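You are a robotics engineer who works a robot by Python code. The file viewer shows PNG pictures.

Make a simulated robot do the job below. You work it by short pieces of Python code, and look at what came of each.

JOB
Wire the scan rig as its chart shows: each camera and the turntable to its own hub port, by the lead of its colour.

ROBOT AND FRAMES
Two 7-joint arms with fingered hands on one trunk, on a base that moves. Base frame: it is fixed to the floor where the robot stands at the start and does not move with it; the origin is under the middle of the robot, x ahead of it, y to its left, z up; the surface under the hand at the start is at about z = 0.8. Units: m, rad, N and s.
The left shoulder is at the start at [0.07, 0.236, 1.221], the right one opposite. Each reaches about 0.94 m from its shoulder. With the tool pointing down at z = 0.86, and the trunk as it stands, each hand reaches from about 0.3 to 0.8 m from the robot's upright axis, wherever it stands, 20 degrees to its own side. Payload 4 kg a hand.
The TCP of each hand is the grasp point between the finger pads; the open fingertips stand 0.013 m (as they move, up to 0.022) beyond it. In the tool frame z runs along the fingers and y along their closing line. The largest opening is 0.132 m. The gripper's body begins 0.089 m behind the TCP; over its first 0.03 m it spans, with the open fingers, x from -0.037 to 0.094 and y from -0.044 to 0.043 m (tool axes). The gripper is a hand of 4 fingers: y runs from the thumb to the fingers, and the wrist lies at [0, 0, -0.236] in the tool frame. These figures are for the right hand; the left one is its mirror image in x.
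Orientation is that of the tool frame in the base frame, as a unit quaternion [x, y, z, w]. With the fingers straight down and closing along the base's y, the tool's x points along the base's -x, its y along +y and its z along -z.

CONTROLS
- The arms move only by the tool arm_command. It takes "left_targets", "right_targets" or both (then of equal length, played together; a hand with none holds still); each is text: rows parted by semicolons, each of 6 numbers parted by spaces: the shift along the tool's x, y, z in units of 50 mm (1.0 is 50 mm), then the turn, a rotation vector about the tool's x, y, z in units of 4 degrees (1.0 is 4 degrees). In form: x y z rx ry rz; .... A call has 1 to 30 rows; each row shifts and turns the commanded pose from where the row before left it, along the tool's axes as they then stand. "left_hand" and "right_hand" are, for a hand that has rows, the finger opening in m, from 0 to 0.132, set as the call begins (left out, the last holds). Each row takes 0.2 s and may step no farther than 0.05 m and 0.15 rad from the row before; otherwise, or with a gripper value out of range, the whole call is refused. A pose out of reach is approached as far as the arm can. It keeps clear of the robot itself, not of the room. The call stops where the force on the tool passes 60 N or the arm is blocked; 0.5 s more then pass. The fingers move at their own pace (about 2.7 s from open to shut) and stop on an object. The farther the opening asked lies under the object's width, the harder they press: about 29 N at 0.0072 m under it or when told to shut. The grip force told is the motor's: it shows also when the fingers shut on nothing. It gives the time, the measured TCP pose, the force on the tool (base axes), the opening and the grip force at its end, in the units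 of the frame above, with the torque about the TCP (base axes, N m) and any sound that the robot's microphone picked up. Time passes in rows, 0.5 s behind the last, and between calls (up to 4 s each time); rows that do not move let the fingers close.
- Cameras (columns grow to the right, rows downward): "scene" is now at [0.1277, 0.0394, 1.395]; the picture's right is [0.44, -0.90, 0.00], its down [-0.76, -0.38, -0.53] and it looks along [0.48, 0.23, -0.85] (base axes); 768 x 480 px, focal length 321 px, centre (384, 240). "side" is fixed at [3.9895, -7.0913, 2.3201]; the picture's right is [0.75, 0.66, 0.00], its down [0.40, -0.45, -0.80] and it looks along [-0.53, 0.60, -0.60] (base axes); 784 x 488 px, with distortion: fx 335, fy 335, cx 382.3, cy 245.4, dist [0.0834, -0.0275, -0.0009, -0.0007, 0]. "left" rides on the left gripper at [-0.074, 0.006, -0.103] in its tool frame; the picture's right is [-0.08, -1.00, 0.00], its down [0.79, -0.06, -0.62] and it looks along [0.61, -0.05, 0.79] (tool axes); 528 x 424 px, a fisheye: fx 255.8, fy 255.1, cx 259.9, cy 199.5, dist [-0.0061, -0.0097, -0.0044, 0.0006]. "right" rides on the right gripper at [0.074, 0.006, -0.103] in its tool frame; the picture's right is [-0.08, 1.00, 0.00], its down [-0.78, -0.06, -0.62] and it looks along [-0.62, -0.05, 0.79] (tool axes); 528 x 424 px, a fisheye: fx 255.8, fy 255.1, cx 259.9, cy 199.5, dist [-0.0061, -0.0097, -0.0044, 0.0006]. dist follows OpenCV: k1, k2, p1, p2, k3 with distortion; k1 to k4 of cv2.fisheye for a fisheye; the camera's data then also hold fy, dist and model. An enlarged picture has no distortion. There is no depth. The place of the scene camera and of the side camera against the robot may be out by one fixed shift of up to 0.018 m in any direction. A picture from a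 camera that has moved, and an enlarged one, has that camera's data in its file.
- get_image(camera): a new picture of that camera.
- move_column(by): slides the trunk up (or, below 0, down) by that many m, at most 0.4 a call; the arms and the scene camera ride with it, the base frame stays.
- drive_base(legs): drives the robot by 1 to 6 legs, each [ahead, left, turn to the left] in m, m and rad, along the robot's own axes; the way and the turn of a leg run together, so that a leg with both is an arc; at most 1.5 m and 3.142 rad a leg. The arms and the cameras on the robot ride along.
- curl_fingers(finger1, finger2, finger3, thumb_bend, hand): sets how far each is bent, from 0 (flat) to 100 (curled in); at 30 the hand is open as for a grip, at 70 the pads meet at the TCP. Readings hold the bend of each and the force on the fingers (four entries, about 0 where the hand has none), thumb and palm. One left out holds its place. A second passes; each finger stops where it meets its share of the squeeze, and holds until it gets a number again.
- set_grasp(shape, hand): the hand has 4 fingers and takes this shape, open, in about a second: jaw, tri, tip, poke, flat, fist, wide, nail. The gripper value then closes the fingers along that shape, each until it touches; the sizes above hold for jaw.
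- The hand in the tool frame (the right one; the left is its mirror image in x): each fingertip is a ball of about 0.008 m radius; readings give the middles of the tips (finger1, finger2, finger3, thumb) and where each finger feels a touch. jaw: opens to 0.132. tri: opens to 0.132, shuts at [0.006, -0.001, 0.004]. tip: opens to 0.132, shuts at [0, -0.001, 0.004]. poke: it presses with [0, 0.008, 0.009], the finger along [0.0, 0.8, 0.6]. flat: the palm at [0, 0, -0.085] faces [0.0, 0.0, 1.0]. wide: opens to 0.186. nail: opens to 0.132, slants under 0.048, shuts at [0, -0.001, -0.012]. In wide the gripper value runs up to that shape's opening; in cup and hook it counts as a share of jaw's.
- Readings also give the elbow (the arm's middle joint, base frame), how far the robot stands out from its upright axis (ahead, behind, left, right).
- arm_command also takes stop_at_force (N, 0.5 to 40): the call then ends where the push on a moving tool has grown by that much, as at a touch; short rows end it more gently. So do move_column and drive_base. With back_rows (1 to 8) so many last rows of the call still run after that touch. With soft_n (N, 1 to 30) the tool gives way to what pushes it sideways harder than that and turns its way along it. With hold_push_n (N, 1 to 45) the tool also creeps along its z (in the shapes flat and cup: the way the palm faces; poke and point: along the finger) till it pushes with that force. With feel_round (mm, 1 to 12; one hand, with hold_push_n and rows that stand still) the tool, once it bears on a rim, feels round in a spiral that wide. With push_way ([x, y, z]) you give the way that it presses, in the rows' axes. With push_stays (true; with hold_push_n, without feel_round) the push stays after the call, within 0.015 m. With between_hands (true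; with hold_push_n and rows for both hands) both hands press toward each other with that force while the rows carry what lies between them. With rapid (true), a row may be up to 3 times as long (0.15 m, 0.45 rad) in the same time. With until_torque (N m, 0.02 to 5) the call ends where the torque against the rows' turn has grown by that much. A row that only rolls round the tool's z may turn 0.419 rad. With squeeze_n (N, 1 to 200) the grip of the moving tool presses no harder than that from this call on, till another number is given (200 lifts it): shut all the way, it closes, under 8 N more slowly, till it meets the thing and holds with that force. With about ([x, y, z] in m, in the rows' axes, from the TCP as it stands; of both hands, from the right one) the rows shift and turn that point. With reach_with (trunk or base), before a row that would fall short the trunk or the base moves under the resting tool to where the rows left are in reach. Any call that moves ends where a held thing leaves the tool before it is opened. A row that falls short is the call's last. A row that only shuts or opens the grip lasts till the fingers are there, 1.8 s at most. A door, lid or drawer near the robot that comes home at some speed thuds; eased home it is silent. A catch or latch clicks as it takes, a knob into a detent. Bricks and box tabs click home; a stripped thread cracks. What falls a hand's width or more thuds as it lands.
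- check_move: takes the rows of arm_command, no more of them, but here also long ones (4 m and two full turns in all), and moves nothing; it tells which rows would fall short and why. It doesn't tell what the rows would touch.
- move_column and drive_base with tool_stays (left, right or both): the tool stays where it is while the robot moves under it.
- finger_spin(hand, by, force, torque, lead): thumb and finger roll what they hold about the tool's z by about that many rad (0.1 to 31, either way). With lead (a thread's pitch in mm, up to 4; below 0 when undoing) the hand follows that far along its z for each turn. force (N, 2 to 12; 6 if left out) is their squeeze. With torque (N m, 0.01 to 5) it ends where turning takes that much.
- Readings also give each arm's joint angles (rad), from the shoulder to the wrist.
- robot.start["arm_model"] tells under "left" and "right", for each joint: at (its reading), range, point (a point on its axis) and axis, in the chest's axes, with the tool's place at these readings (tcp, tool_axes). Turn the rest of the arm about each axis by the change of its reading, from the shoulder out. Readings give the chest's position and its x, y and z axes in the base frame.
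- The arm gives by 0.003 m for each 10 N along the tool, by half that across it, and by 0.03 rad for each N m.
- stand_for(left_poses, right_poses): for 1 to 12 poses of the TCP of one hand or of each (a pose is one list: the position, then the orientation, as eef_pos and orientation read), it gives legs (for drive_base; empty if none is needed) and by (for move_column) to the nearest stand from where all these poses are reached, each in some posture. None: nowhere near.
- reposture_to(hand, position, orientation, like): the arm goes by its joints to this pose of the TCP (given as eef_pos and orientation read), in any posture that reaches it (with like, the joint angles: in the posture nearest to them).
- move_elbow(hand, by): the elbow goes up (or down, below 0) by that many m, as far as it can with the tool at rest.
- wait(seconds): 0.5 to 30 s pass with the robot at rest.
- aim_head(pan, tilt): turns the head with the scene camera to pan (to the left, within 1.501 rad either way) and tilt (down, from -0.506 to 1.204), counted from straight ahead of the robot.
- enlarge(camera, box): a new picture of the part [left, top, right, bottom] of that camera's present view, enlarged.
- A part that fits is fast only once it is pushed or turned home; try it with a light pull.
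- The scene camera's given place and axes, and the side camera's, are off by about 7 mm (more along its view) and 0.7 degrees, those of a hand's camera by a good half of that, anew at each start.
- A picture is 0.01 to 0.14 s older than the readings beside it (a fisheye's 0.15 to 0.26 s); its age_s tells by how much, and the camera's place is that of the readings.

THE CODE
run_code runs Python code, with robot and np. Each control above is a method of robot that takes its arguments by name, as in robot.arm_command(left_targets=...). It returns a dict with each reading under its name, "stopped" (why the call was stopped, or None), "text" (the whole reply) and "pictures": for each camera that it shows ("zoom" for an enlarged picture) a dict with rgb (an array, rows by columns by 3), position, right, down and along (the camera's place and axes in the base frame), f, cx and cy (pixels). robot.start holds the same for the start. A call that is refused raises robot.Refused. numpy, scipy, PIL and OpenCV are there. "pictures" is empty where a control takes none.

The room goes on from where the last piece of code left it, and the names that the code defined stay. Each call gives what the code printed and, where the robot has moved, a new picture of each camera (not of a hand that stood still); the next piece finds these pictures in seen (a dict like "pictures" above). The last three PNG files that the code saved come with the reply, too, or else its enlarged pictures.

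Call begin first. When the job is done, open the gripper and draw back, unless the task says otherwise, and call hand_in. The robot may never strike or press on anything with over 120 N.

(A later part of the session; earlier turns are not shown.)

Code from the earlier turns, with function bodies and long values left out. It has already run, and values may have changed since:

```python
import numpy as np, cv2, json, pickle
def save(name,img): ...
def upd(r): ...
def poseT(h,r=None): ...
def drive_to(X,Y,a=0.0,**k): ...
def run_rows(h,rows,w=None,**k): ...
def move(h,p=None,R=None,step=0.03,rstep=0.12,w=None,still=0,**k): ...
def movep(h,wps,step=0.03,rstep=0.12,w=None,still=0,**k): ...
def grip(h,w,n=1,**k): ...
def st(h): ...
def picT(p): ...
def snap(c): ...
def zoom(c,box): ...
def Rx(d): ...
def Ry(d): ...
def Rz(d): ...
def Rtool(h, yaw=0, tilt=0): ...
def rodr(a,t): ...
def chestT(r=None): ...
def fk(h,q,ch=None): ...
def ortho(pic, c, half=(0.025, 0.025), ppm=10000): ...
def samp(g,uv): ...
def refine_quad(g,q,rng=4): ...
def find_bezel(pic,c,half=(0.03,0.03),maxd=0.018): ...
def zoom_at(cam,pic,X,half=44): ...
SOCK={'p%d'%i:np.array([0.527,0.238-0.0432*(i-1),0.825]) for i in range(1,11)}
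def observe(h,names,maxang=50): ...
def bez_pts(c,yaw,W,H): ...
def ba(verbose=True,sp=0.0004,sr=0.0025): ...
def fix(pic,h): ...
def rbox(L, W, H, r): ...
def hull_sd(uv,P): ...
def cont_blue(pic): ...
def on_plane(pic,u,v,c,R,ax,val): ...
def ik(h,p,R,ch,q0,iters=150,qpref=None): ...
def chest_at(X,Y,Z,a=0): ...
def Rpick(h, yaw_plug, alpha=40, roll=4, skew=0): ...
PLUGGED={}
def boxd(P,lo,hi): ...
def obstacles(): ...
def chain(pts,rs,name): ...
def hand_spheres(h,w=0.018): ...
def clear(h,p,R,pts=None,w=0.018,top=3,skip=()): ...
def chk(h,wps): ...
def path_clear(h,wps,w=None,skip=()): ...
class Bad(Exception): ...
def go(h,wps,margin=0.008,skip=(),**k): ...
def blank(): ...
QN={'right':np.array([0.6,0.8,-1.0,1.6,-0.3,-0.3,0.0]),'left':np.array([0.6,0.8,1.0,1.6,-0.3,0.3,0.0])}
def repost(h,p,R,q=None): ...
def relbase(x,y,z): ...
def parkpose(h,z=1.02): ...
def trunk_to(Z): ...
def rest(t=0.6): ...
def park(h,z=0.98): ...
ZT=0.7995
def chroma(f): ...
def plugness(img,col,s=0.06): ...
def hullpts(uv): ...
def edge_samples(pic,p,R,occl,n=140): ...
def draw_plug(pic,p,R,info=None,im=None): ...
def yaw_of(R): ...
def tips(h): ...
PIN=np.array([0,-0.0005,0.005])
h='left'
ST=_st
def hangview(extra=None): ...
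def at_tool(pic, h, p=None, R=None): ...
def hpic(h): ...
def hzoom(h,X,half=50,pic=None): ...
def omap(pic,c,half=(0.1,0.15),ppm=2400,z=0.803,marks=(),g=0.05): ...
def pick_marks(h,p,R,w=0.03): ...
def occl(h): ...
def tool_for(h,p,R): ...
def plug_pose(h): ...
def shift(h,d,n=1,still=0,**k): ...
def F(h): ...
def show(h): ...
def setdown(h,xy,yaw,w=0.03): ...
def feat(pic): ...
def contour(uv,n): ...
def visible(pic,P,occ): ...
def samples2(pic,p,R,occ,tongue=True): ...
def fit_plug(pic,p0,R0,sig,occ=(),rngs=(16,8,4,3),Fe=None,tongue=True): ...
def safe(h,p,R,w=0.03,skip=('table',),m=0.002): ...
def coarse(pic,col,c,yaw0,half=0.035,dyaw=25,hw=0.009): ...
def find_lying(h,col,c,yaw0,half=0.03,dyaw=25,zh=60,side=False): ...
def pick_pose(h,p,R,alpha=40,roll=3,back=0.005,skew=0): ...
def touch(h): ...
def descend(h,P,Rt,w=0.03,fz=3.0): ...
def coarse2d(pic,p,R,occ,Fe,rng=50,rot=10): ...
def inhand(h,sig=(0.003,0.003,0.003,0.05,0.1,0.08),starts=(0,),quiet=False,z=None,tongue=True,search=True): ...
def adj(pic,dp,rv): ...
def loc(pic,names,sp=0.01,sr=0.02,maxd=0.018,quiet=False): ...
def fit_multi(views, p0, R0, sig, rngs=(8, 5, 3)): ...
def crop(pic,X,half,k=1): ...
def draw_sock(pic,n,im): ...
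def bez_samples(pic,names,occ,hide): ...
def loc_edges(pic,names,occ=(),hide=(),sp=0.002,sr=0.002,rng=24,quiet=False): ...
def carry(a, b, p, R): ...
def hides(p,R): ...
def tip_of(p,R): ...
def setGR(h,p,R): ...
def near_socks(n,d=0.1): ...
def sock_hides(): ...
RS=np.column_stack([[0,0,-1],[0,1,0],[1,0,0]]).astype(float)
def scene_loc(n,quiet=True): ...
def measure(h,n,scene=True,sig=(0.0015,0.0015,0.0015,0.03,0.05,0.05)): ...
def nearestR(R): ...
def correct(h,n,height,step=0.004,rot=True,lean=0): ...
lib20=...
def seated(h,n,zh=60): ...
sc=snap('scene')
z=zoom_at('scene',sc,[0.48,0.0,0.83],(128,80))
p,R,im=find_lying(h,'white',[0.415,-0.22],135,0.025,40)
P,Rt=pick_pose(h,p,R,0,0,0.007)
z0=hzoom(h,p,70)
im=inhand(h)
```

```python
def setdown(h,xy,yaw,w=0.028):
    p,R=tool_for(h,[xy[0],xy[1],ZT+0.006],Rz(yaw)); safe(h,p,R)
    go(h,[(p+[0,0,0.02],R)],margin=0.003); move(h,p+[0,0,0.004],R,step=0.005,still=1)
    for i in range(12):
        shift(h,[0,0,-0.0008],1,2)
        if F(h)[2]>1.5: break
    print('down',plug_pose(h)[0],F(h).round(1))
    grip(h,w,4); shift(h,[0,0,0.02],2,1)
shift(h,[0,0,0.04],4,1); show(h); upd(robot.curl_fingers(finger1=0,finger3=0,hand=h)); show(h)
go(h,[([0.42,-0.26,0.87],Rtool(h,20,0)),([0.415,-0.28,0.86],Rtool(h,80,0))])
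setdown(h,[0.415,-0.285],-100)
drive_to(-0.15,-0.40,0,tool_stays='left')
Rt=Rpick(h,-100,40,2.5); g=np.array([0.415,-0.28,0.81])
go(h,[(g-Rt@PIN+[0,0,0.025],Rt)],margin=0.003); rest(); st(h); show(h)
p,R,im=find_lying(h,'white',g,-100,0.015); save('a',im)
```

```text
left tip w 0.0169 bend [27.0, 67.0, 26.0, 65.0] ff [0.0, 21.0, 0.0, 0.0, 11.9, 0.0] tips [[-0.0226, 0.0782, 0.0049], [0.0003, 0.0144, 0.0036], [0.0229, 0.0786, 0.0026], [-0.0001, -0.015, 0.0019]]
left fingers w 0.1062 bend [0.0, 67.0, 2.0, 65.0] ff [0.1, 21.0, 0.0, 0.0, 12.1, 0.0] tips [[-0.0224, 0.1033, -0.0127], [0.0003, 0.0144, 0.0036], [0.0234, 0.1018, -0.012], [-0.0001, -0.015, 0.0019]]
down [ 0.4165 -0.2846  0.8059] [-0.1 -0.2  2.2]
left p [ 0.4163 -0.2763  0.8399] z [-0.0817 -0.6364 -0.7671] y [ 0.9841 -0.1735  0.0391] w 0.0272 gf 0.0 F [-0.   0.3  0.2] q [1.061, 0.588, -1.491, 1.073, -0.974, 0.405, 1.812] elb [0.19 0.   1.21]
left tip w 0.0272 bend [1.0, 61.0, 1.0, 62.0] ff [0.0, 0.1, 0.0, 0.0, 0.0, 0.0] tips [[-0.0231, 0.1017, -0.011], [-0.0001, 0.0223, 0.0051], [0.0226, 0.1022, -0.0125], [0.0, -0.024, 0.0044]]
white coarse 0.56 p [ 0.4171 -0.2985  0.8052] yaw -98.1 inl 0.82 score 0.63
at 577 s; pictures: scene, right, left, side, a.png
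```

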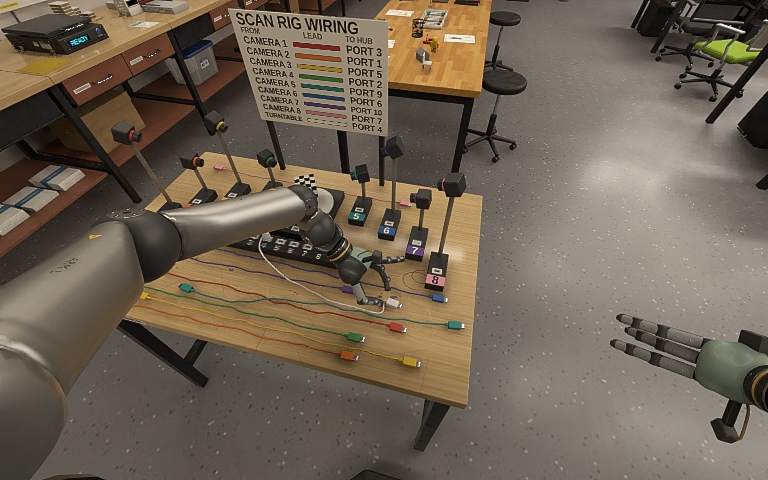

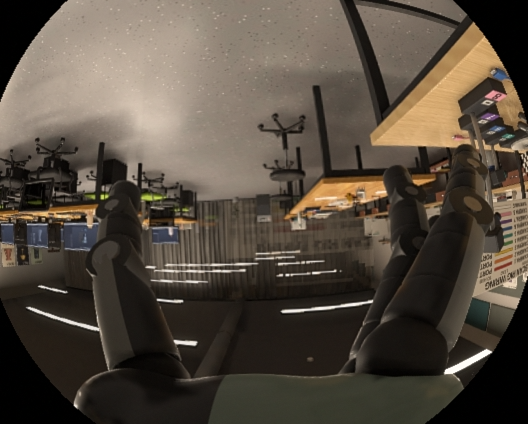

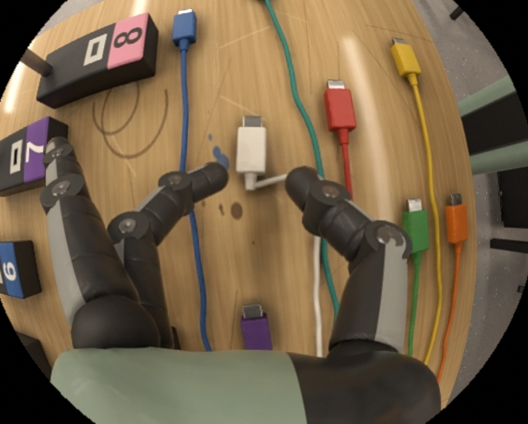

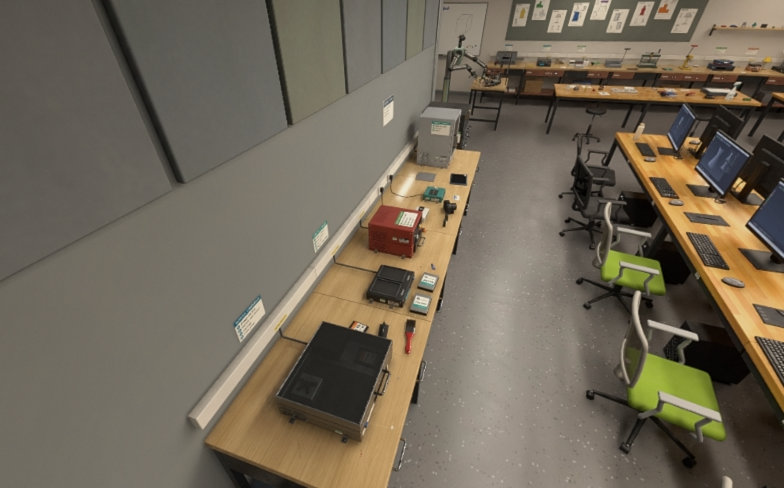

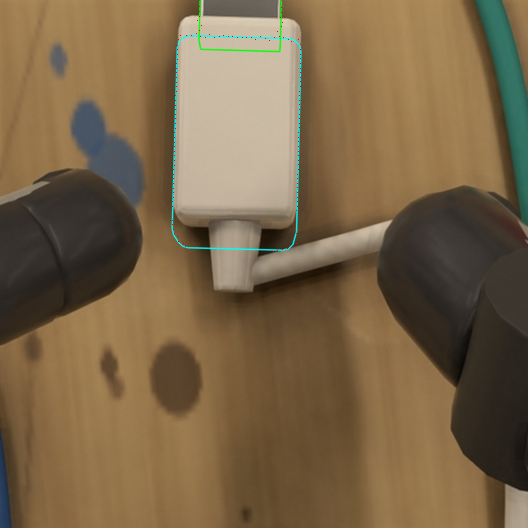

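```python
lib21 = r'''
def find_lying(h,col,c,yaw0,half=0.03,dyaw=25,zh=60,side=False):
    for it in range(2):
        z=hzoom(h,[c[0],c[1],ZT+0.006],zh); s,x,y,yaw=coarse(z,col,c,yaw0,half,dyaw,0.006 if side else 0.009)
        if np.hypot(x-c[0],y-c[1])<0.008: break
        c=[x,y]; half=0.01
    Fe=feat(z); best=None
    for d in [0,0.003,-0.003]:
        p0=np.array([x,y,ZT+(0.009 if side else 0.006)])+Rz(yaw)[:,0]*d
        c=fit_plug(z,p0,Rz(yaw)@Rx(90*side),[0.003,0.001,0.003,0.02,0.1,0.02] if side else [0.003,0.003,0.001,0.02,0.02,0.1],occl(h),Fe=Fe)
        if best is None or c[2]['score']>best[2]['score']: best=c
        if best[2]['score']>0.85: break
    p,R,info=best; print(col,'coarse %.2f'%s,'p',p,'yaw %.1f'%yaw_of(R),'inl %.2f score %.2f'%(info['inl'],info['score']))
    ST['score']=info['score']; return p,R,draw_plug(z,p,R,info)
def curl(h,**k): return upd(robot.curl_fingers(hand=h,**k))
def setdown(h,xy,yaw,w=0.028):
    p,R=tool_for(h,[xy[0],xy[1],ZT+0.006],Rz(yaw)); safe(h,p,R)
    go(h,[(p+[0,0,0.02],R)],margin=0.003); move(h,p+[0,0,0.004],R,step=0.005,still=1)
    for i in range(12):
        shift(h,[0,0,-0.0008],1,2)
        if F(h)[2]>1.2: break
    print('down',plug_pose(h)[0],F(h).round(1))
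    grip(h,0,2,squeeze_n=4); grip(h,w,4); shift(h,[0,0,0.02],2,1)
'''
open('lib21.py','w').write(lib21); exec(lib21)
p,R,im=find_lying(h,'white',p,-98,0.01)
P,Rt=pick_pose(h,p,R,40,2.5,0.007,4)
go(h,[(P+[0,0,0.018],Rt)],margin=0.003); rest()
p,R,im=find_lying(h,'white',p,-98,0.006); P,Rt=pick_pose(h,p,R,40,2.5,0.007,4)
descend(h,P,Rt,0.027); shift(h,[0,0,-0.001],1,2,squeeze_n=30); print(F(h)); show(h)
curl(h,finger1=0,finger3=0,finger2=75,thumb_bend=75); rest(); show(h); print(F(h),touch(h),(tips(h)[:,2]-ZT).round(4))
setGR(h,p,R); im=inhand(h,sig=(0.003,0.003,0.001,0.03,0.03,0.08)); save('a',im)
```

```text
white coarse 0.68 p [ 0.4166 -0.3017  0.8045] yaw -98.1 inl 1.00 score 0.96
white coarse 0.68 p [ 0.4152 -0.3018  0.8054] yaw -98.0 inl 1.00 score 0.97
touch at [0.0443 0.0138 0.0162 0.0123] ff [0.0, 0.0, 0.0, 0.1, 1.9, 0.1] F [ 0.1 -0.4  1.6] ['left_touch: [-, -, -, [0.0063, -0.0269, 0.0155]]']
[ 0.0048 -0.4254  1.11  ]
left tip w 0.0292 bend [1.0, 61.0, 1.0, 61.0] ff [0.0, 0.0, 0.0, 0.0, 0.7, 0.1] tips [[-0.0231, 0.1017, -0.011], [-0.0001, 0.0223, 0.0051], [0.0226, 0.1022, -0.0125], [0.0, -0.0228, 0.0021]]
left fingers w 0.1071 bend [0.0, 67.0, 0.0, 67.0] ff [0.0, 8.3, 0.1, 0.0, 10.9, 0.0] tips [[-0.023, 0.1028, -0.0123], [-0.0005, 0.0148, 0.0038], [0.0235, 0.1033, -0.0125], [0.0001, -0.0158, 0.0049]]
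[-0.7918  0.2585  3.17  ] ['left_touch: [-, [0.0011, 0.0092, 0.0057], -, [0.0007, -0.0105, 0.006]]'] [0.0456 0.0149 0.0159 0.0123]
inhand: pinch in plug [-7.3 -0.5  8.3] gamma 49.8 change [ 0.5  0.3 -1.2] [-0.8  0.   5.5] inl 1.00 score 0.96
at 583 s; pictures: scene, left, side, a.png
```

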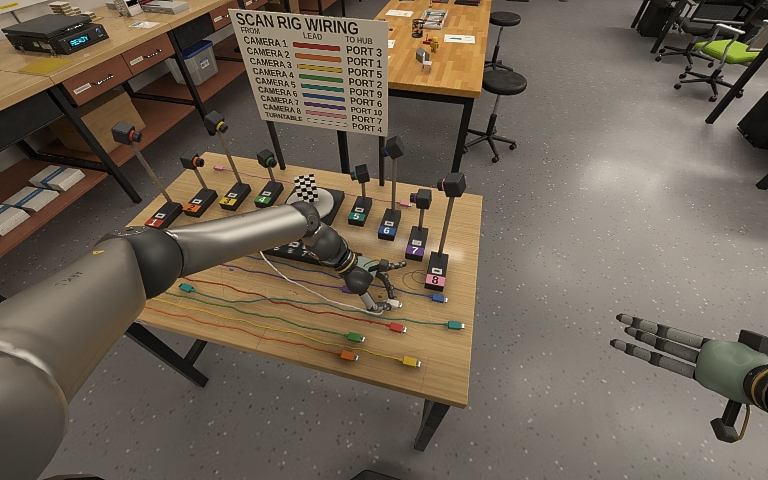

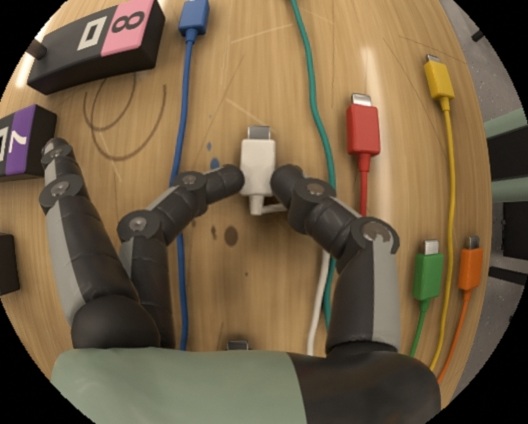

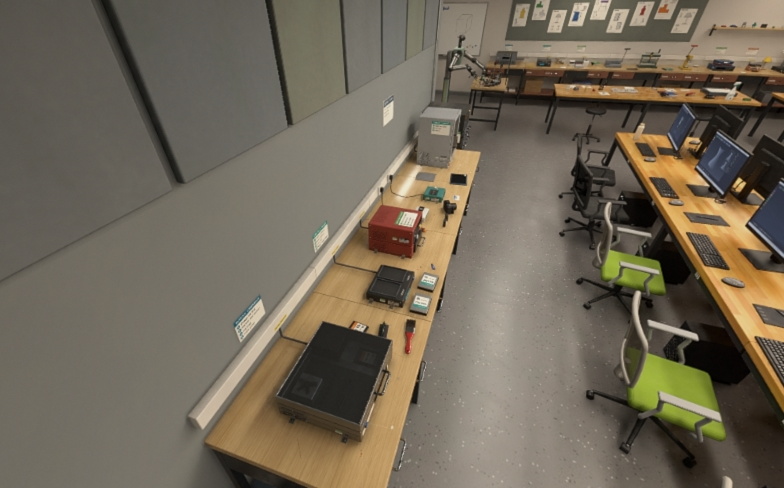

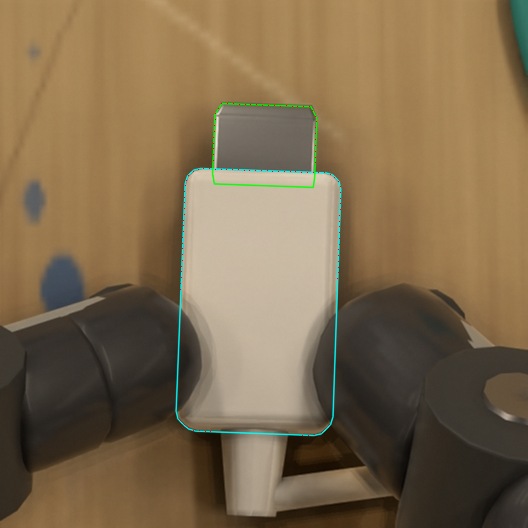

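```python
shift(h,[0,0,0.004],4,2); show(h); im0=inhand(h,search=False)
rest(10); show(h); im1=inhand(h,search=False); print(touch(h))
save('a',np.hstack([im0,im1]))
```

```text
left fingers w 0.1058 bend [0.0, 69.0, 0.0, 68.0] ff [0.0, 9.3, 0.0, 0.0, 7.6, 0.0] tips [[-0.023, 0.1028, -0.0123], [-0.0001, 0.0112, 0.0029], [0.0235, 0.1033, -0.0125], [0.0003, -0.0144, 0.004]]
inhand: pinch in plug [-5.8 -0.2  4.6] gamma 47.5 change [-1.7 -0.3  3.5] [-0.7  2.3  1. ] inl 0.71 score 0.56
left fingers w 0.1063 bend [0.0, 69.0, 0.0, 68.0] ff [0.0, 9.2, 0.1, 0.0, 7.6, 0.1] tips [[-0.0225, 0.1028, -0.0126], [-0.0001, 0.0112, 0.0029], [0.0235, 0.1033, -0.0125], [0.0003, -0.0144, 0.004]]
inhand: pinch in plug [-5.9 -1.1  5.1] gamma 47.9 change [ 0.2  0.2 -0.6] [-5.5 -0.2 -2.3] inl 0.88 score 0.69
['left_touch: [-, [0.0007, 0.01, 0.0095], -, [0.0011, -0.0079, 0.0065]]']
at 594 s; pictures: scene, left, side, a.png
```

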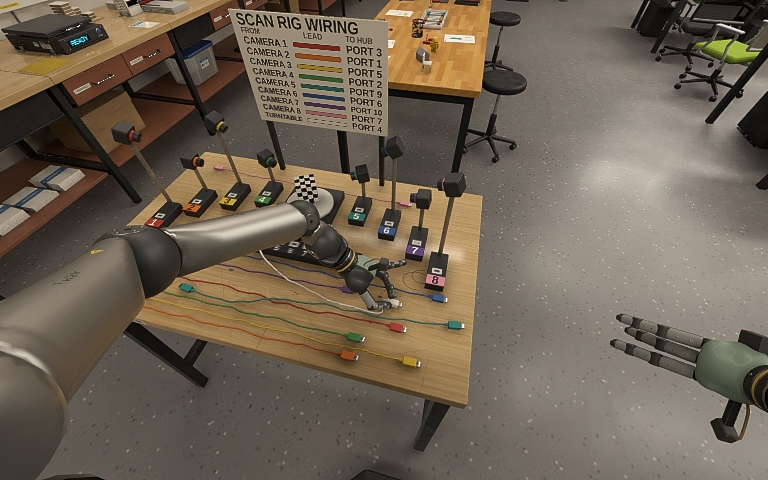

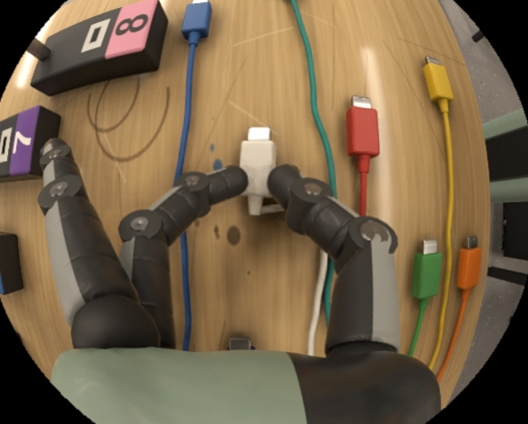

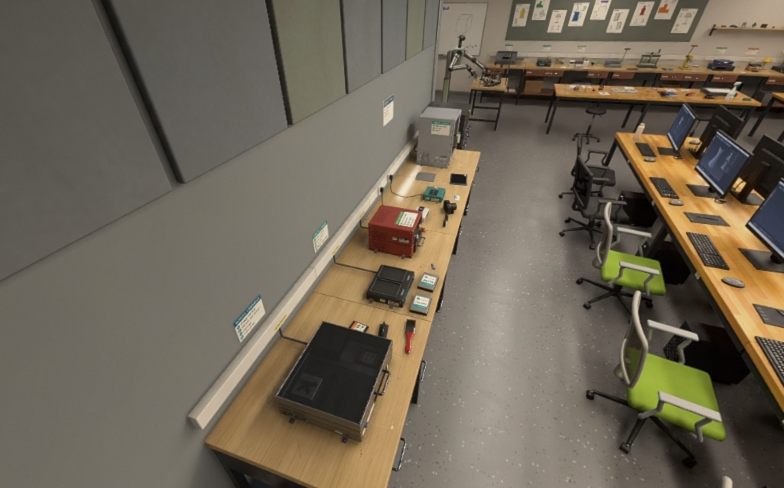

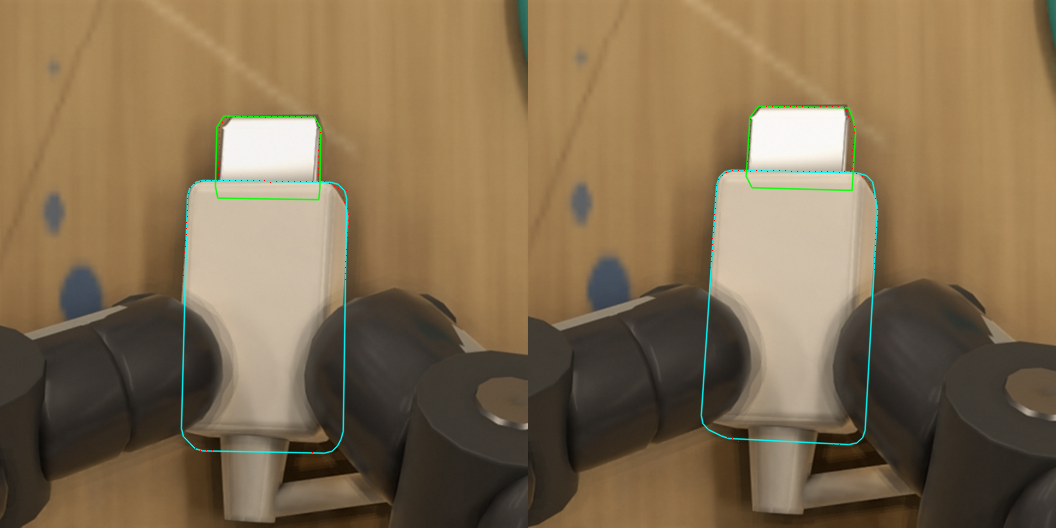

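```python
shift(h,[0,0,-0.002],2,1,squeeze_n=6)
curl(h,finger2=60,thumb_bend=60); show(h)
shift(h,[0,0,0.03],3,2)
p,R,im=find_lying(h,'white',p,-93,0.015)
q0=np.array(ST['r']['left_joint angles'])
for nm,c,yawp in [('hubL',[0.486,0.248],-45),('hubR',[0.486,-0.183],45)]:
  for dy in [-0.55,-0.4,-0.25,-0.1]:
    out=[]
    for Rt in [Rpick(h,yawp,0,0),Rpick(h,yawp+180,0,0),Rpick(h,yawp,60,0)]:
        best=None
        for s in [q0,QN[h],QN[h]+[0,0,0,0,0,0,-1.5]]:
            q,e,m,pts=ik(h,np.array(c+[0.84]),Rt,chest_at(-0.15,c[1]+dy,1.33),s)
            if best is None or (e>0.002,m)<best[0]: best=((e>0.002,m),q)
        out.append('%.2f%s q7 %.1f'%(best[0][1],'!' if best[0][0] else '',best[1][6]))
    print(nm,dy,out)
save('a',im)
```

```text
left fingers w 0.1164 bend [0.0, 64.0, 0.0, 61.0] ff [0.0, 0.1, 0.0, 0.0, 0.1, 0.0] tips [[-0.0225, 0.1028, -0.0126], [0.0001, 0.0207, 0.0029], [0.0224, 0.1039, -0.014], [0.0001, -0.0261, 0.0039]]
white coarse 0.69 p [ 0.4168 -0.3041  0.8048] yaw -99.3 inl 1.00 score 0.96
hubL -0.55 ['0.81 q7 0.3', '1.00! q7 -0.3', '1.00! q7 2.6']
hubL -0.4 ['0.81 q7 1.2', '0.78 q7 -0.5', '0.65 q7 2.0']
hubL -0.25 ['0.86 q7 1.4', '0.77 q7 -0.2', '0.66 q7 2.0']
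hubL -0.1 ['0.95 q7 2.9', '0.78 q7 -0.0', '0.64 q7 1.9']
hubR -0.55 ['0.81 q7 1.8', '0.81 q7 -1.3', '0.63 q7 1.9']
hubR -0.4 ['0.80 q7 -2.0', '0.77 q7 1.1', '0.68 q7 1.9']
hubR -0.25 ['0.77 q7 -1.8', '0.77 q7 1.4', '0.77 q7 -1.9']
hubR -0.1 ['0.78 q7 -1.6', '0.79 q7 1.5', '0.83 q7 -2.1']
at 598 s; pictures: scene, left, side, a.png
```

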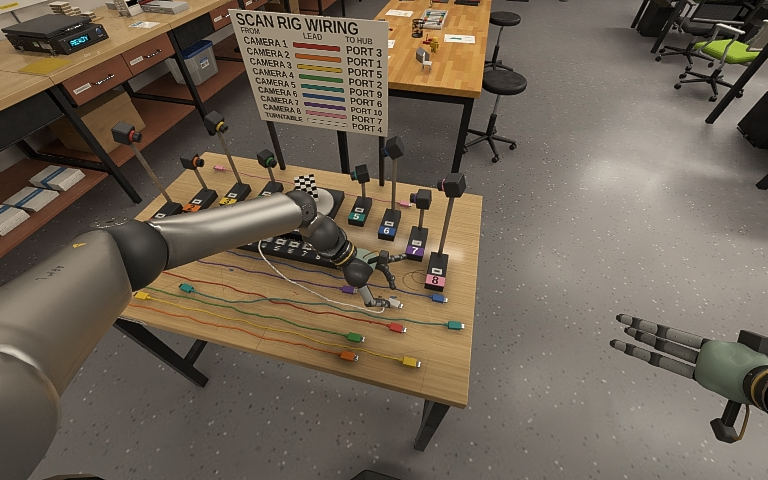

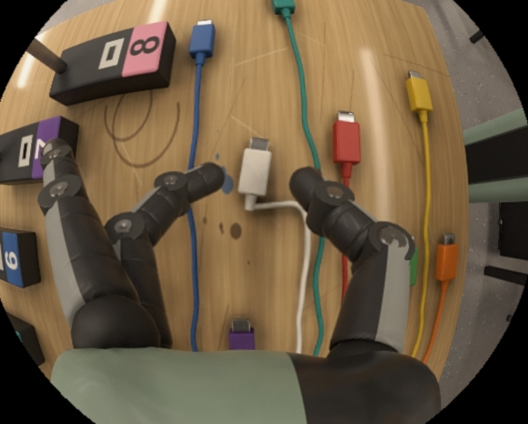

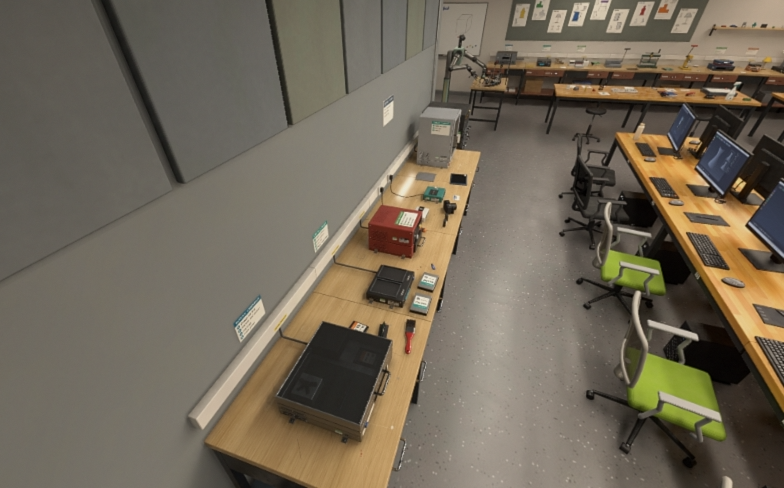

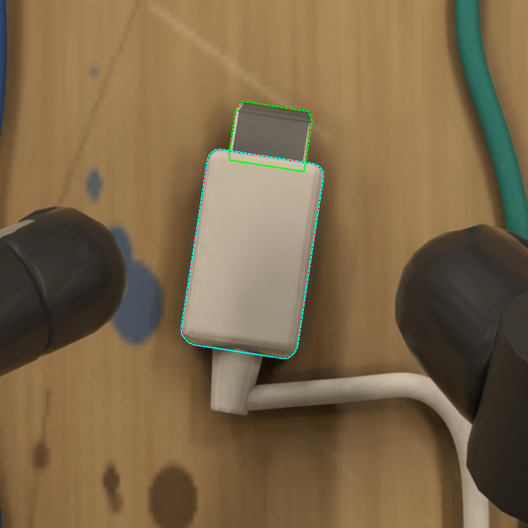

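```python
lib22 = r'''
def wrap(a): return (a+180)%360-180
def Rvert(h,yawp,rev,roll=-2.0):
    return Rpick(h,yawp+(180 if rev else 0),0,roll)
def vpose(h,p,R,rev,back=0.0):
    Rt=Rvert(h,yaw_of(R),rev); g=p-back*R[:,0]; g[2]=ZT+0.0095; return g-Rt@PIN,Rt
def yaw_tool(h,R):
    c=R@([1,0,0] if h=='right' else [-1,0,0]); y=R[:,1]*(1 if h=='right' else -1)
    return wrap(np.degrees(np.arctan2(y[1],y[0]))-90)
def via(h,P,Rt,z=0.92,n=None):
    # way points: up to z, over (turning through yaw 0, never the back way), down
    p,R=poseT(h); a,b=yaw_tool(h,R),yaw_tool(h,Rt); W=[]
    if p[2]<z-0.005: W.append((np.r_[p[:2],z],R))
    za=max(z,P[2]); p0=np.r_[p[:2],max(z,p[2])]; p1=np.r_[P[:2],za]
    n=int(np.ceil(abs(b-a)/80)); 
    for k in range(1,n): W.append((p0+(p1-p0)*k/n,Rtool(h,a+(b-a)*k/n,0)))
    W.append((p1,Rt))
    if za>P[2]+1e-4: W.append((np.array(P,float),Rt))
    return W
def vlook(h,col,c,yaw0,rev=True,half=0.025,dyaw=25,z=0.9):
    P,Rt=vpose(h,np.array([c[0],c[1],0.0]),Rz(yaw0),rev)
    if ST['r'][h+'_shape']!='tip': upd(robot.set_grasp(shape='tip',hand=h))
    go(h,via(h,P+[0,0,0.045],Rt,z),w=0.028); rest()
    return find_lying(h,col,c,yaw0,half,dyaw)
def vpick(h,col,p,R,rev=True,back=0.0,lift=0.05):
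    P,Rt=vpose(h,p,R,rev,back); safe(h,P,Rt)
    go(h,[(P+[0,0,0.016],Rt)],margin=0.003); rest()
    p,R,im=find_lying(h,col,p,yaw_of(R),0.006,8)
    if ST['score']<0.55: save('a',im); raise Bad('plug not found')
    P,Rt=vpose(h,p,R,rev,back); descend(h,P,Rt,0.028)
    if (tips(h)[3,2]-ZT)>0.0145: raise Bad('stopped high')
    grip(h,0.013,4,squeeze_n=14); setGR(h,p,R); inhand(h,sig=(0.003,0.003,0.001,0.03,0.03,0.08))
    shift(h,[0,0,0.008],4,1); curl(h,finger1=0,finger3=0); shift(h,[0,0,lift-0.008],4,2)
    im=inhand(h,search=False); r=ST['r']; print('ff',r[h+'_finger forces'],'bend',r[h+'_bend']); return im
'''
open('lib22.py','w').write(lib22); exec(lib22)
drive_to(-0.15,-0.50,0,tool_stays='left')
p,R,im=vlook(h,'white',p,-99); st(h)
im=vpick(h,'white',p,R); save('a',im)
```

```text
white coarse 0.68 p [ 0.4164 -0.3061  0.8052] yaw -99.1 inl 1.00 score 0.95
left p [ 0.4164 -0.3045  0.8588] z [ 0.0344 -0.0084 -0.9994] y [-0.9871  0.1563 -0.0353] w 0.029 gf 0.0 F [-0.  -0.1 -0. ] q [1.548, 0.468, -2.176, 1.445, -0.929, 0.024, -0.728] elb [ 0.24 -0.13  1.34]
white coarse 0.65 p [ 0.4165 -0.3091  0.8058] yaw -99.2 inl 0.78 score 0.56
touch at [0.0207 0.0091 0.0226 0.013 ] ff [0.0, 1.1, 0.0, 0.0, 0.0, 0.0] F [-0.1 -0.1  0.8] ['left_touch: [-, [0.0, 0.022, 0.0143], -, -]']
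inhand: pinch in plug [ 3.2 -0.8  4.5] gamma 90.7 change [-4.6 -0.4 -1. ] [-0.6 -0.1 -0.4] inl 1.00 score 0.90
inhand: pinch in plug [ 2.9 -0.9  4.9] gamma 90.8 change [ 0.3  0.1 -0.4] [ 0.5 -0.2  0.1] inl 1.00 score 0.93
ff [0.1, 11.1, 0.0, 0.0, 11.1, 0.0] bend [1.0, 68.0, 2.0, 64.0]
at 622 s; pictures: scene, right, left, side, a.png
```

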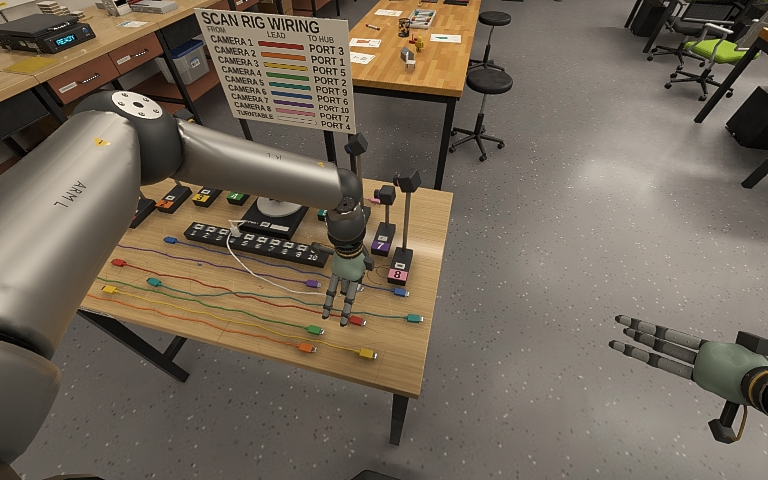

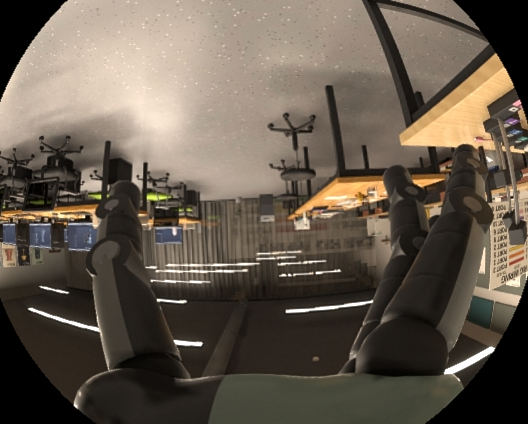

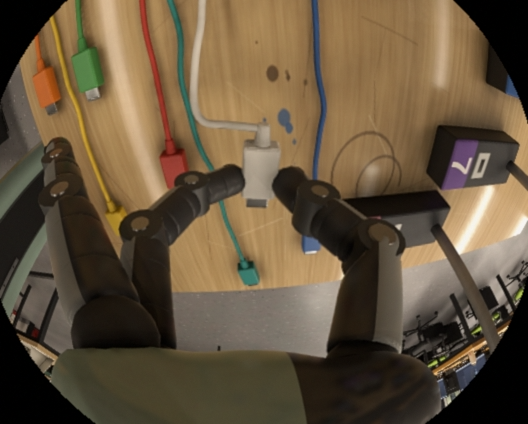

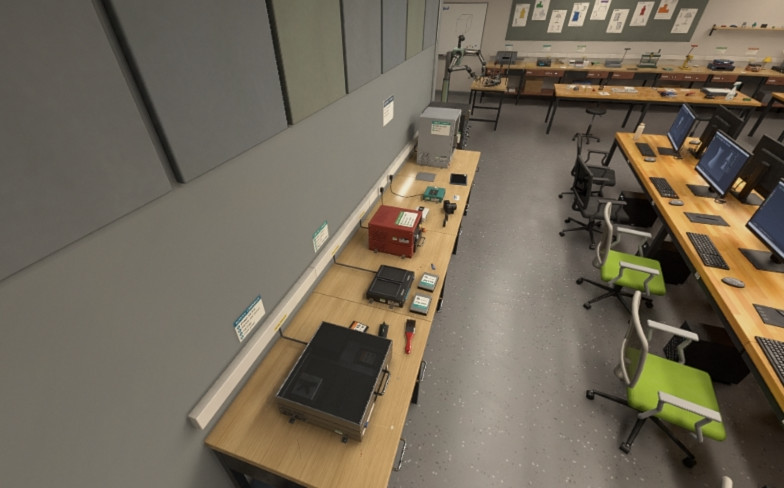

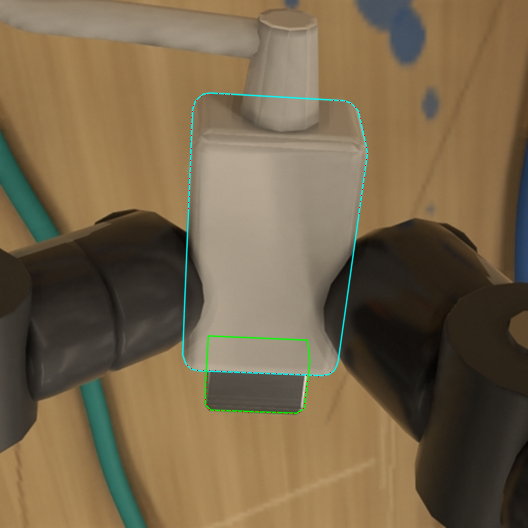

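```python
lib23 = r'''
def Rvert(h,yawp,rev,roll=0.0):
    return Rpick(h,yawp+(180 if rev else 0),0,roll)
def find_lying(h,col,c,yaw0,half=0.03,dyaw=25,zh=60,side=False,zs=None,sz=0.001):
    zs=ZT if zs is None else zs; c0=np.array(c[:2],float); starts=[]
    if half>0:
        for it in range(2):
            z=hzoom(h,[c[0],c[1],zs+0.006],zh); zz=dict(z); zz['position']=z['position']-[0,0,zs-ZT]
            s,x,y,yaw=coarse(zz,col,c,yaw0,half,dyaw,0.006 if side else 0.009)
            if np.hypot(x-c[0],y-c[1])<0.008: break
            c=[x,y]; half=0.01
        starts=[(x,y,yaw)]
    else: z=hzoom(h,[c[0],c[1],zs+0.006],zh); starts=[(c[0],c[1],yaw0)]; s=0
    Fe=feat(z); best=None; oc=occl(h); x,y,yaw=starts[0]
    for d in ['s',0,0.003,-0.003]:
        p0=np.array([x,y,zs+(0.009 if side else 0.006)]); R0=Rz(yaw)@Rx(90*side)
        if d=='s':
            p1,R1=coarse2d(z,p0,R0,oc,Fe); o=z['position']; p0=o+(p1-o)*(p0[2]-o[2])/(p1[2]-o[2]); R0=Rz(yaw_of(R1))@Rx(90*side)
        else: p0=p0+R0[:,0]*d
        c=fit_plug(z,p0,R0,[0.003,sz,0.003,0.02,0.1,0.02] if side else [0.003,0.003,sz,0.02,0.02,0.1],oc,Fe=Fe,rngs=(12,7,4,3))
        if best is None or c[2]['score']>best[2]['score']: best=c
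        if best[2]['score']>0.8: break
    p,R,info=best; print(col,'p',p,'yaw %.1f'%yaw_of(R),'inl %.2f score %.2f'%(info['inl'],info['score']))
    ST['score']=info['score']; return p,R,draw_plug(z,p,R,info)
'''
open('lib23.py','w').write(lib23); exec(lib23)
lib22=lib22.replace("find_lying(h,col,p,yaw_of(R),0.006,8)","find_lying(h,col,p,yaw_of(R),0)").replace("roll=-2.0","roll=0.0"); open('lib22.py','w').write(lib22); exec(lib22)
go(h,[([0.41,-0.25,0.92],Rtool(h,-45,0))])
drive_to(-0.15,-0.02,0)
P,Rt=tool_for(h,[0.492,0.242,0.8355],Rz(-45))
go(h,[(P+[-0.02,0,0.07],Rt),(P+[0,0,0.04],Rt)]); rest(); st(h)
zo=hzoom(h,[0.50,0.23,0.83],80); zl=loc_edges(zo,['p1','p2'],occl(h),hides(*plug_pose(h)))
save('a',np.hstack([draw_sock(zl,'p1',zl['rgb'].copy())[:480],omap(zl,[0.50,0.235],(0.03,0.03),8000,0.8295,g=0.01)]))
```

```text
left p [0.4912 0.238  0.8859] z [ 0.0129  0.0299 -0.9995] y [-0.7089 -0.7047 -0.0302] w 0.1069 gf 11.6 F [-0.2  0.  -0.3] q [1.496, 0.445, -2.037, 1.058, -1.105, 0.141, -0.112] elb [0.25 0.34 1.32]
loc: cam shift [ 0.7  1.4 -0.3] [0.01 0.02 0.  ] inl 0.91 n 34
at 629 s; pictures: scene, right, left, side, a.png
```

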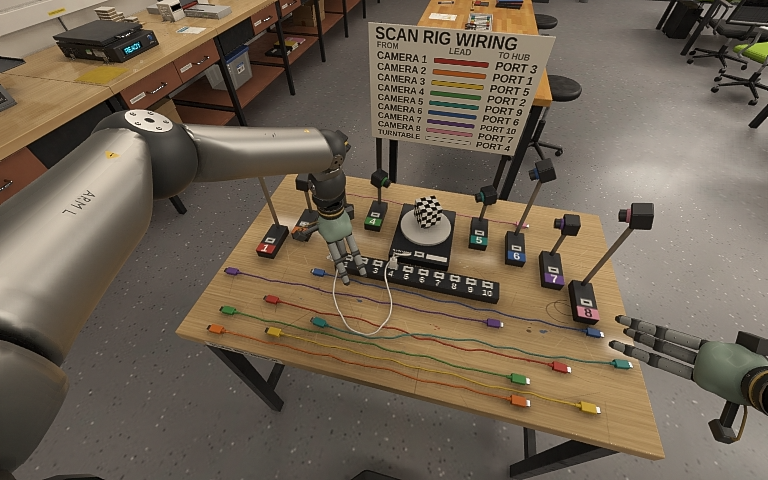

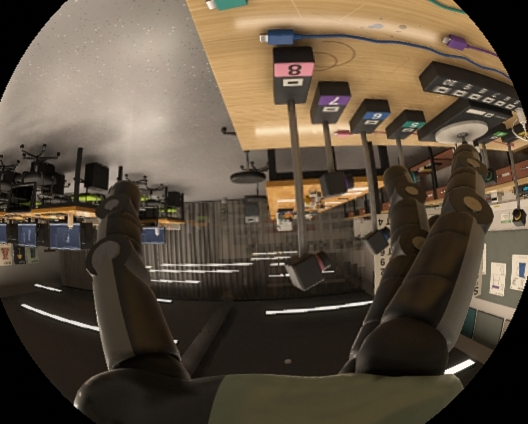

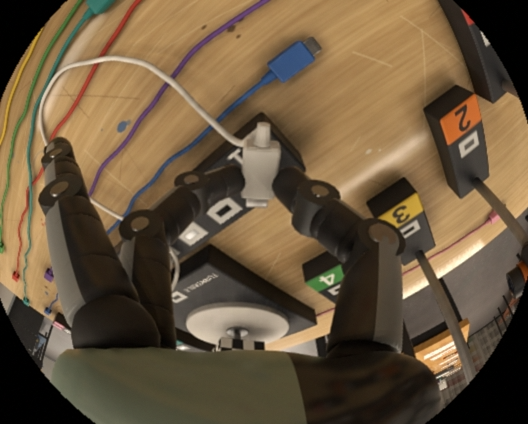

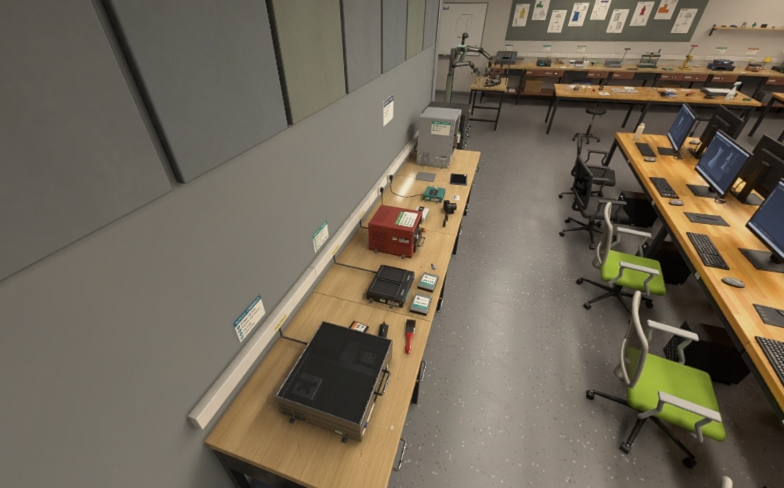

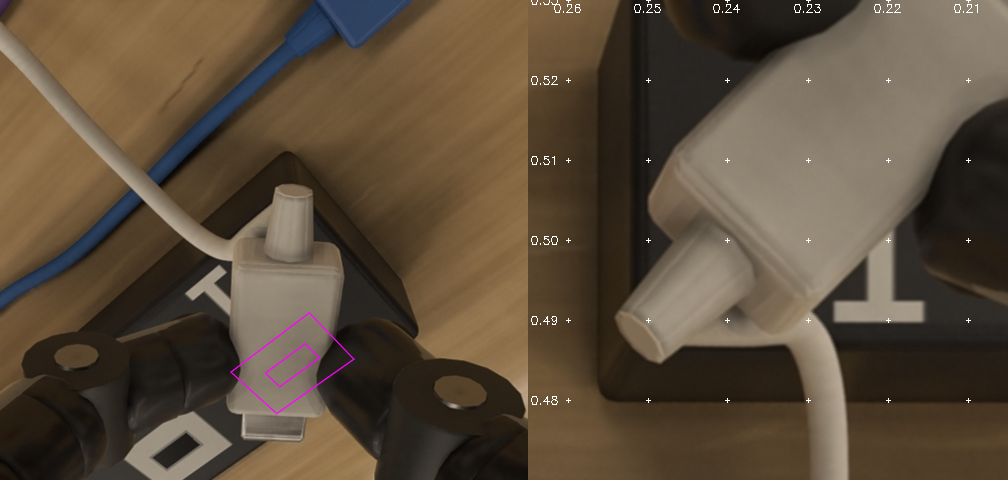

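```python
lib24 = r'''
STA={'L':(np.array([0.4858,0.2515,0.8295]),-45.0,['p1','p2','p3']),'R':(np.array([0.4853,-0.1857,0.8295]),45.0,['p10','p9','p8'])}
def sta_pose(s,inside=0.009):
    c,y,_=STA[s]; return c+Rz(y)[:,0]*inside+[0,0,0.006],Rz(y)
def release(h,b=60):
    grip(h,None,1,squeeze_n=6); r=ST['r']; bd=r[h+'_bend']
    curl(h,finger2=bd[1]-1.5,thumb_bend=bd[3]-1.5); curl(h,finger2=b,thumb_bend=b)
def sta_place(h,s):
    p,R=sta_pose(s); P,Rt=tool_for(h,p,R); safe(h,P+[0,0,0.003],Rt,w=0.018,m=-0.001)
    go(h,[(P+[0,0,0.02],Rt)],margin=0.003); rest(); inhand(h,search=False,sig=(0.001,0.001,0.001,0.02,0.04,0.04))
    zo=hzoom(h,p+R[:,0]*0.02,90); zl=loc_edges(zo,STA[s][2],occl(h),hides(*plug_pose(h))+sock_hides(),sp=0.0015)
    d=zl['position']-zo['position'] if ST['inl']>0.5 else np.zeros(3)
    P,Rt=tool_for(h,p-d,R); move(h,P+[0,0,0.003],Rt,step=0.005,still=1)
    for i in range(12):
        shift(h,[0,0,-0.0007],1,2)
        if F(h)[2]>1.0: break
    print('down',plug_pose(h)[0]+d,F(h).round(1),i)
    release(h); shift(h,[0,0,0.03],3,2)
    return find_lying(h,'',p,yaw_of(R),0,zs=0.8295)
'''
open('lib24.py','w').write(lib24); exec(lib24)
p,R,im=sta_place(h,'L'); show(h); print(p-sta_pose('L')[0]); save('a',im)
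```

```text
inhand: pinch in plug [ 3.2 -0.8  4.3] gamma 89.7 change [-0.4 -0.   0.6] [0.8 1.2 0.2] inl 0.96 score 0.85
loc: cam shift [1.3 1.4 0.1] [ 0.01  0.05 -0.01] inl 0.96 n 113
down [0.4937 0.246  0.8341] [0.  0.3 1.8] 6
 p [0.4918 0.2472 0.8345] yaw -52.7 inl 0.92 score 0.84
left fingers w 0.1147 bend [2.0, 60.0, 0.0, 61.0] ff [0.1, 0.0, 0.0, 0.0, 0.2, 0.0] tips [[-0.0233, 0.1009, -0.0107], [0.0, 0.0241, 0.0056], [0.0232, 0.1041, -0.0133], [0.0006, -0.0258, 0.0042]]
[-0.0004  0.0021 -0.001 ]
at 640 s; pictures: scene, left, side, a.png
```

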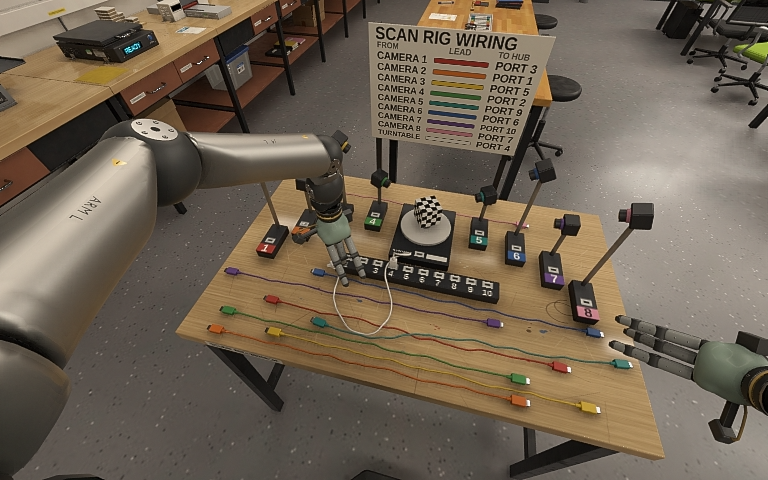

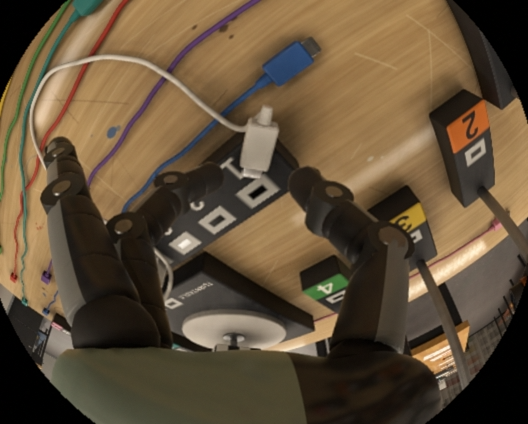

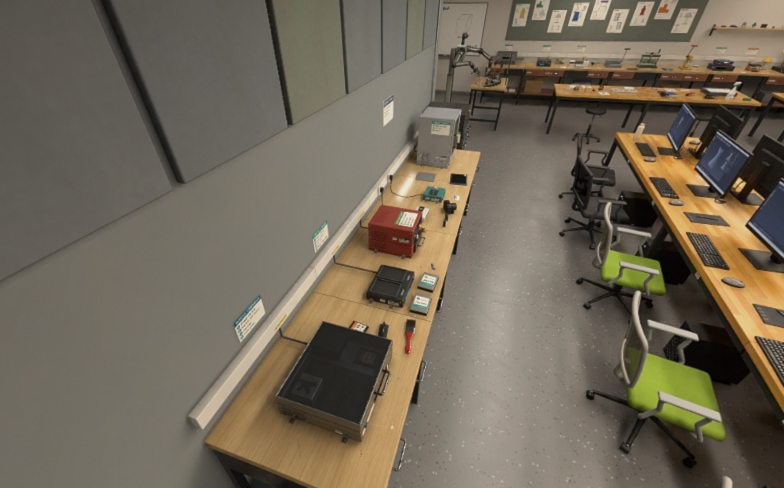

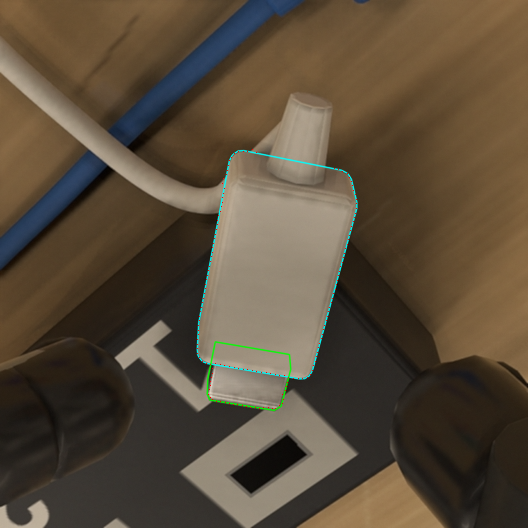

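```python
lib25 = r'''
PIN2=np.array([0,-0.0005,0.0036])
def rg_pose(h,p,R,alpha=58,back=0.008,dz=0.0005):
    Rt=Rpick(h,yaw_of(R),alpha,1.0); return p-back*R[:,0]+[0,0,dz]-Rt@PIN2,Rt
def sta_hover(h,p,R,alpha=58):
    P,Rt=rg_pose(h,p,R,alpha)
    go(h,via(h,P+[0,0,0.024],Rt,0.92),margin=0.004); rest()
    return find_lying(h,'',p,yaw_of(R),0,zs=0.8295,sz=0.0015)
'''
open('lib25.py','w').write(lib25); exec(lib25)
p,R,im=sta_hover(h,p,R); st(h)
P,Rt=rg_pose(h,p,R); print(clear(h,P,Rt,w=0.03),clear(h,P,Rt,w=0.016))
move(h,P+[0,0,0.010],Rt,step=0.005,still=3); p,R,im=find_lying(h,'',p,yaw_of(R),0,zs=0.8295,sz=0.0015)
P,Rt=rg_pose(h,p,R); r=move(h,P,Rt,step=0.002,still=3,stop_at_force=4); show(h); print(F(h))
p,R,im=find_lying(h,'',p,yaw_of(R),0,zs=0.8295,sz=0.0015); print((tips(h)[[1,3]]-p)@R*1000)
save('a',im)
```

```text
p [0.4921 0.2471 0.8343] yaw -52.7 inl 0.95 score 0.84
left p [0.4864 0.2532 0.8598] z [ 0.5223 -0.6714 -0.5257] y [0.7944 0.6072 0.0137] w 0.1147 gf 0.0 F [ 0.1 -0.4 -0. ] q [0.684, 0.955, -1.223, 1.25, -0.298, 0.428, 2.382] elb [0.08 0.48 1.19]
[(0.0099, 'hub', 'thumb'), (0.0164, 'table', 'spare'), (0.0318, 'stand2', 'spare')] [(0.0045, 'hub', 'thumb'), (0.0164, 'table', 'spare'), (0.0318, 'stand2', 'spare')]
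 p [0.4911 0.2468 0.8357] yaw -52.6 inl 0.97 score 0.82
left fingers w 0.1147 bend [2.0, 60.0, 0.0, 61.0] ff [0.0, 0.1, 0.0, 0.0, 0.1, 0.0] tips [[-0.0233, 0.1009, -0.0107], [0.0, 0.0241, 0.0056], [0.0232, 0.1041, -0.0133], [0.0006, -0.0258, 0.0042]]
[-0.3069 -0.3154  0.21  ]
 p [0.4914 0.2474 0.8344] yaw -52.7 inl 0.92 score 0.81
[[ -6.6881  24.2525  -0.4142]
 [ -8.1288 -25.6446  -1.1431]]
at 652 s; pictures: scene, left, side, a.png
```

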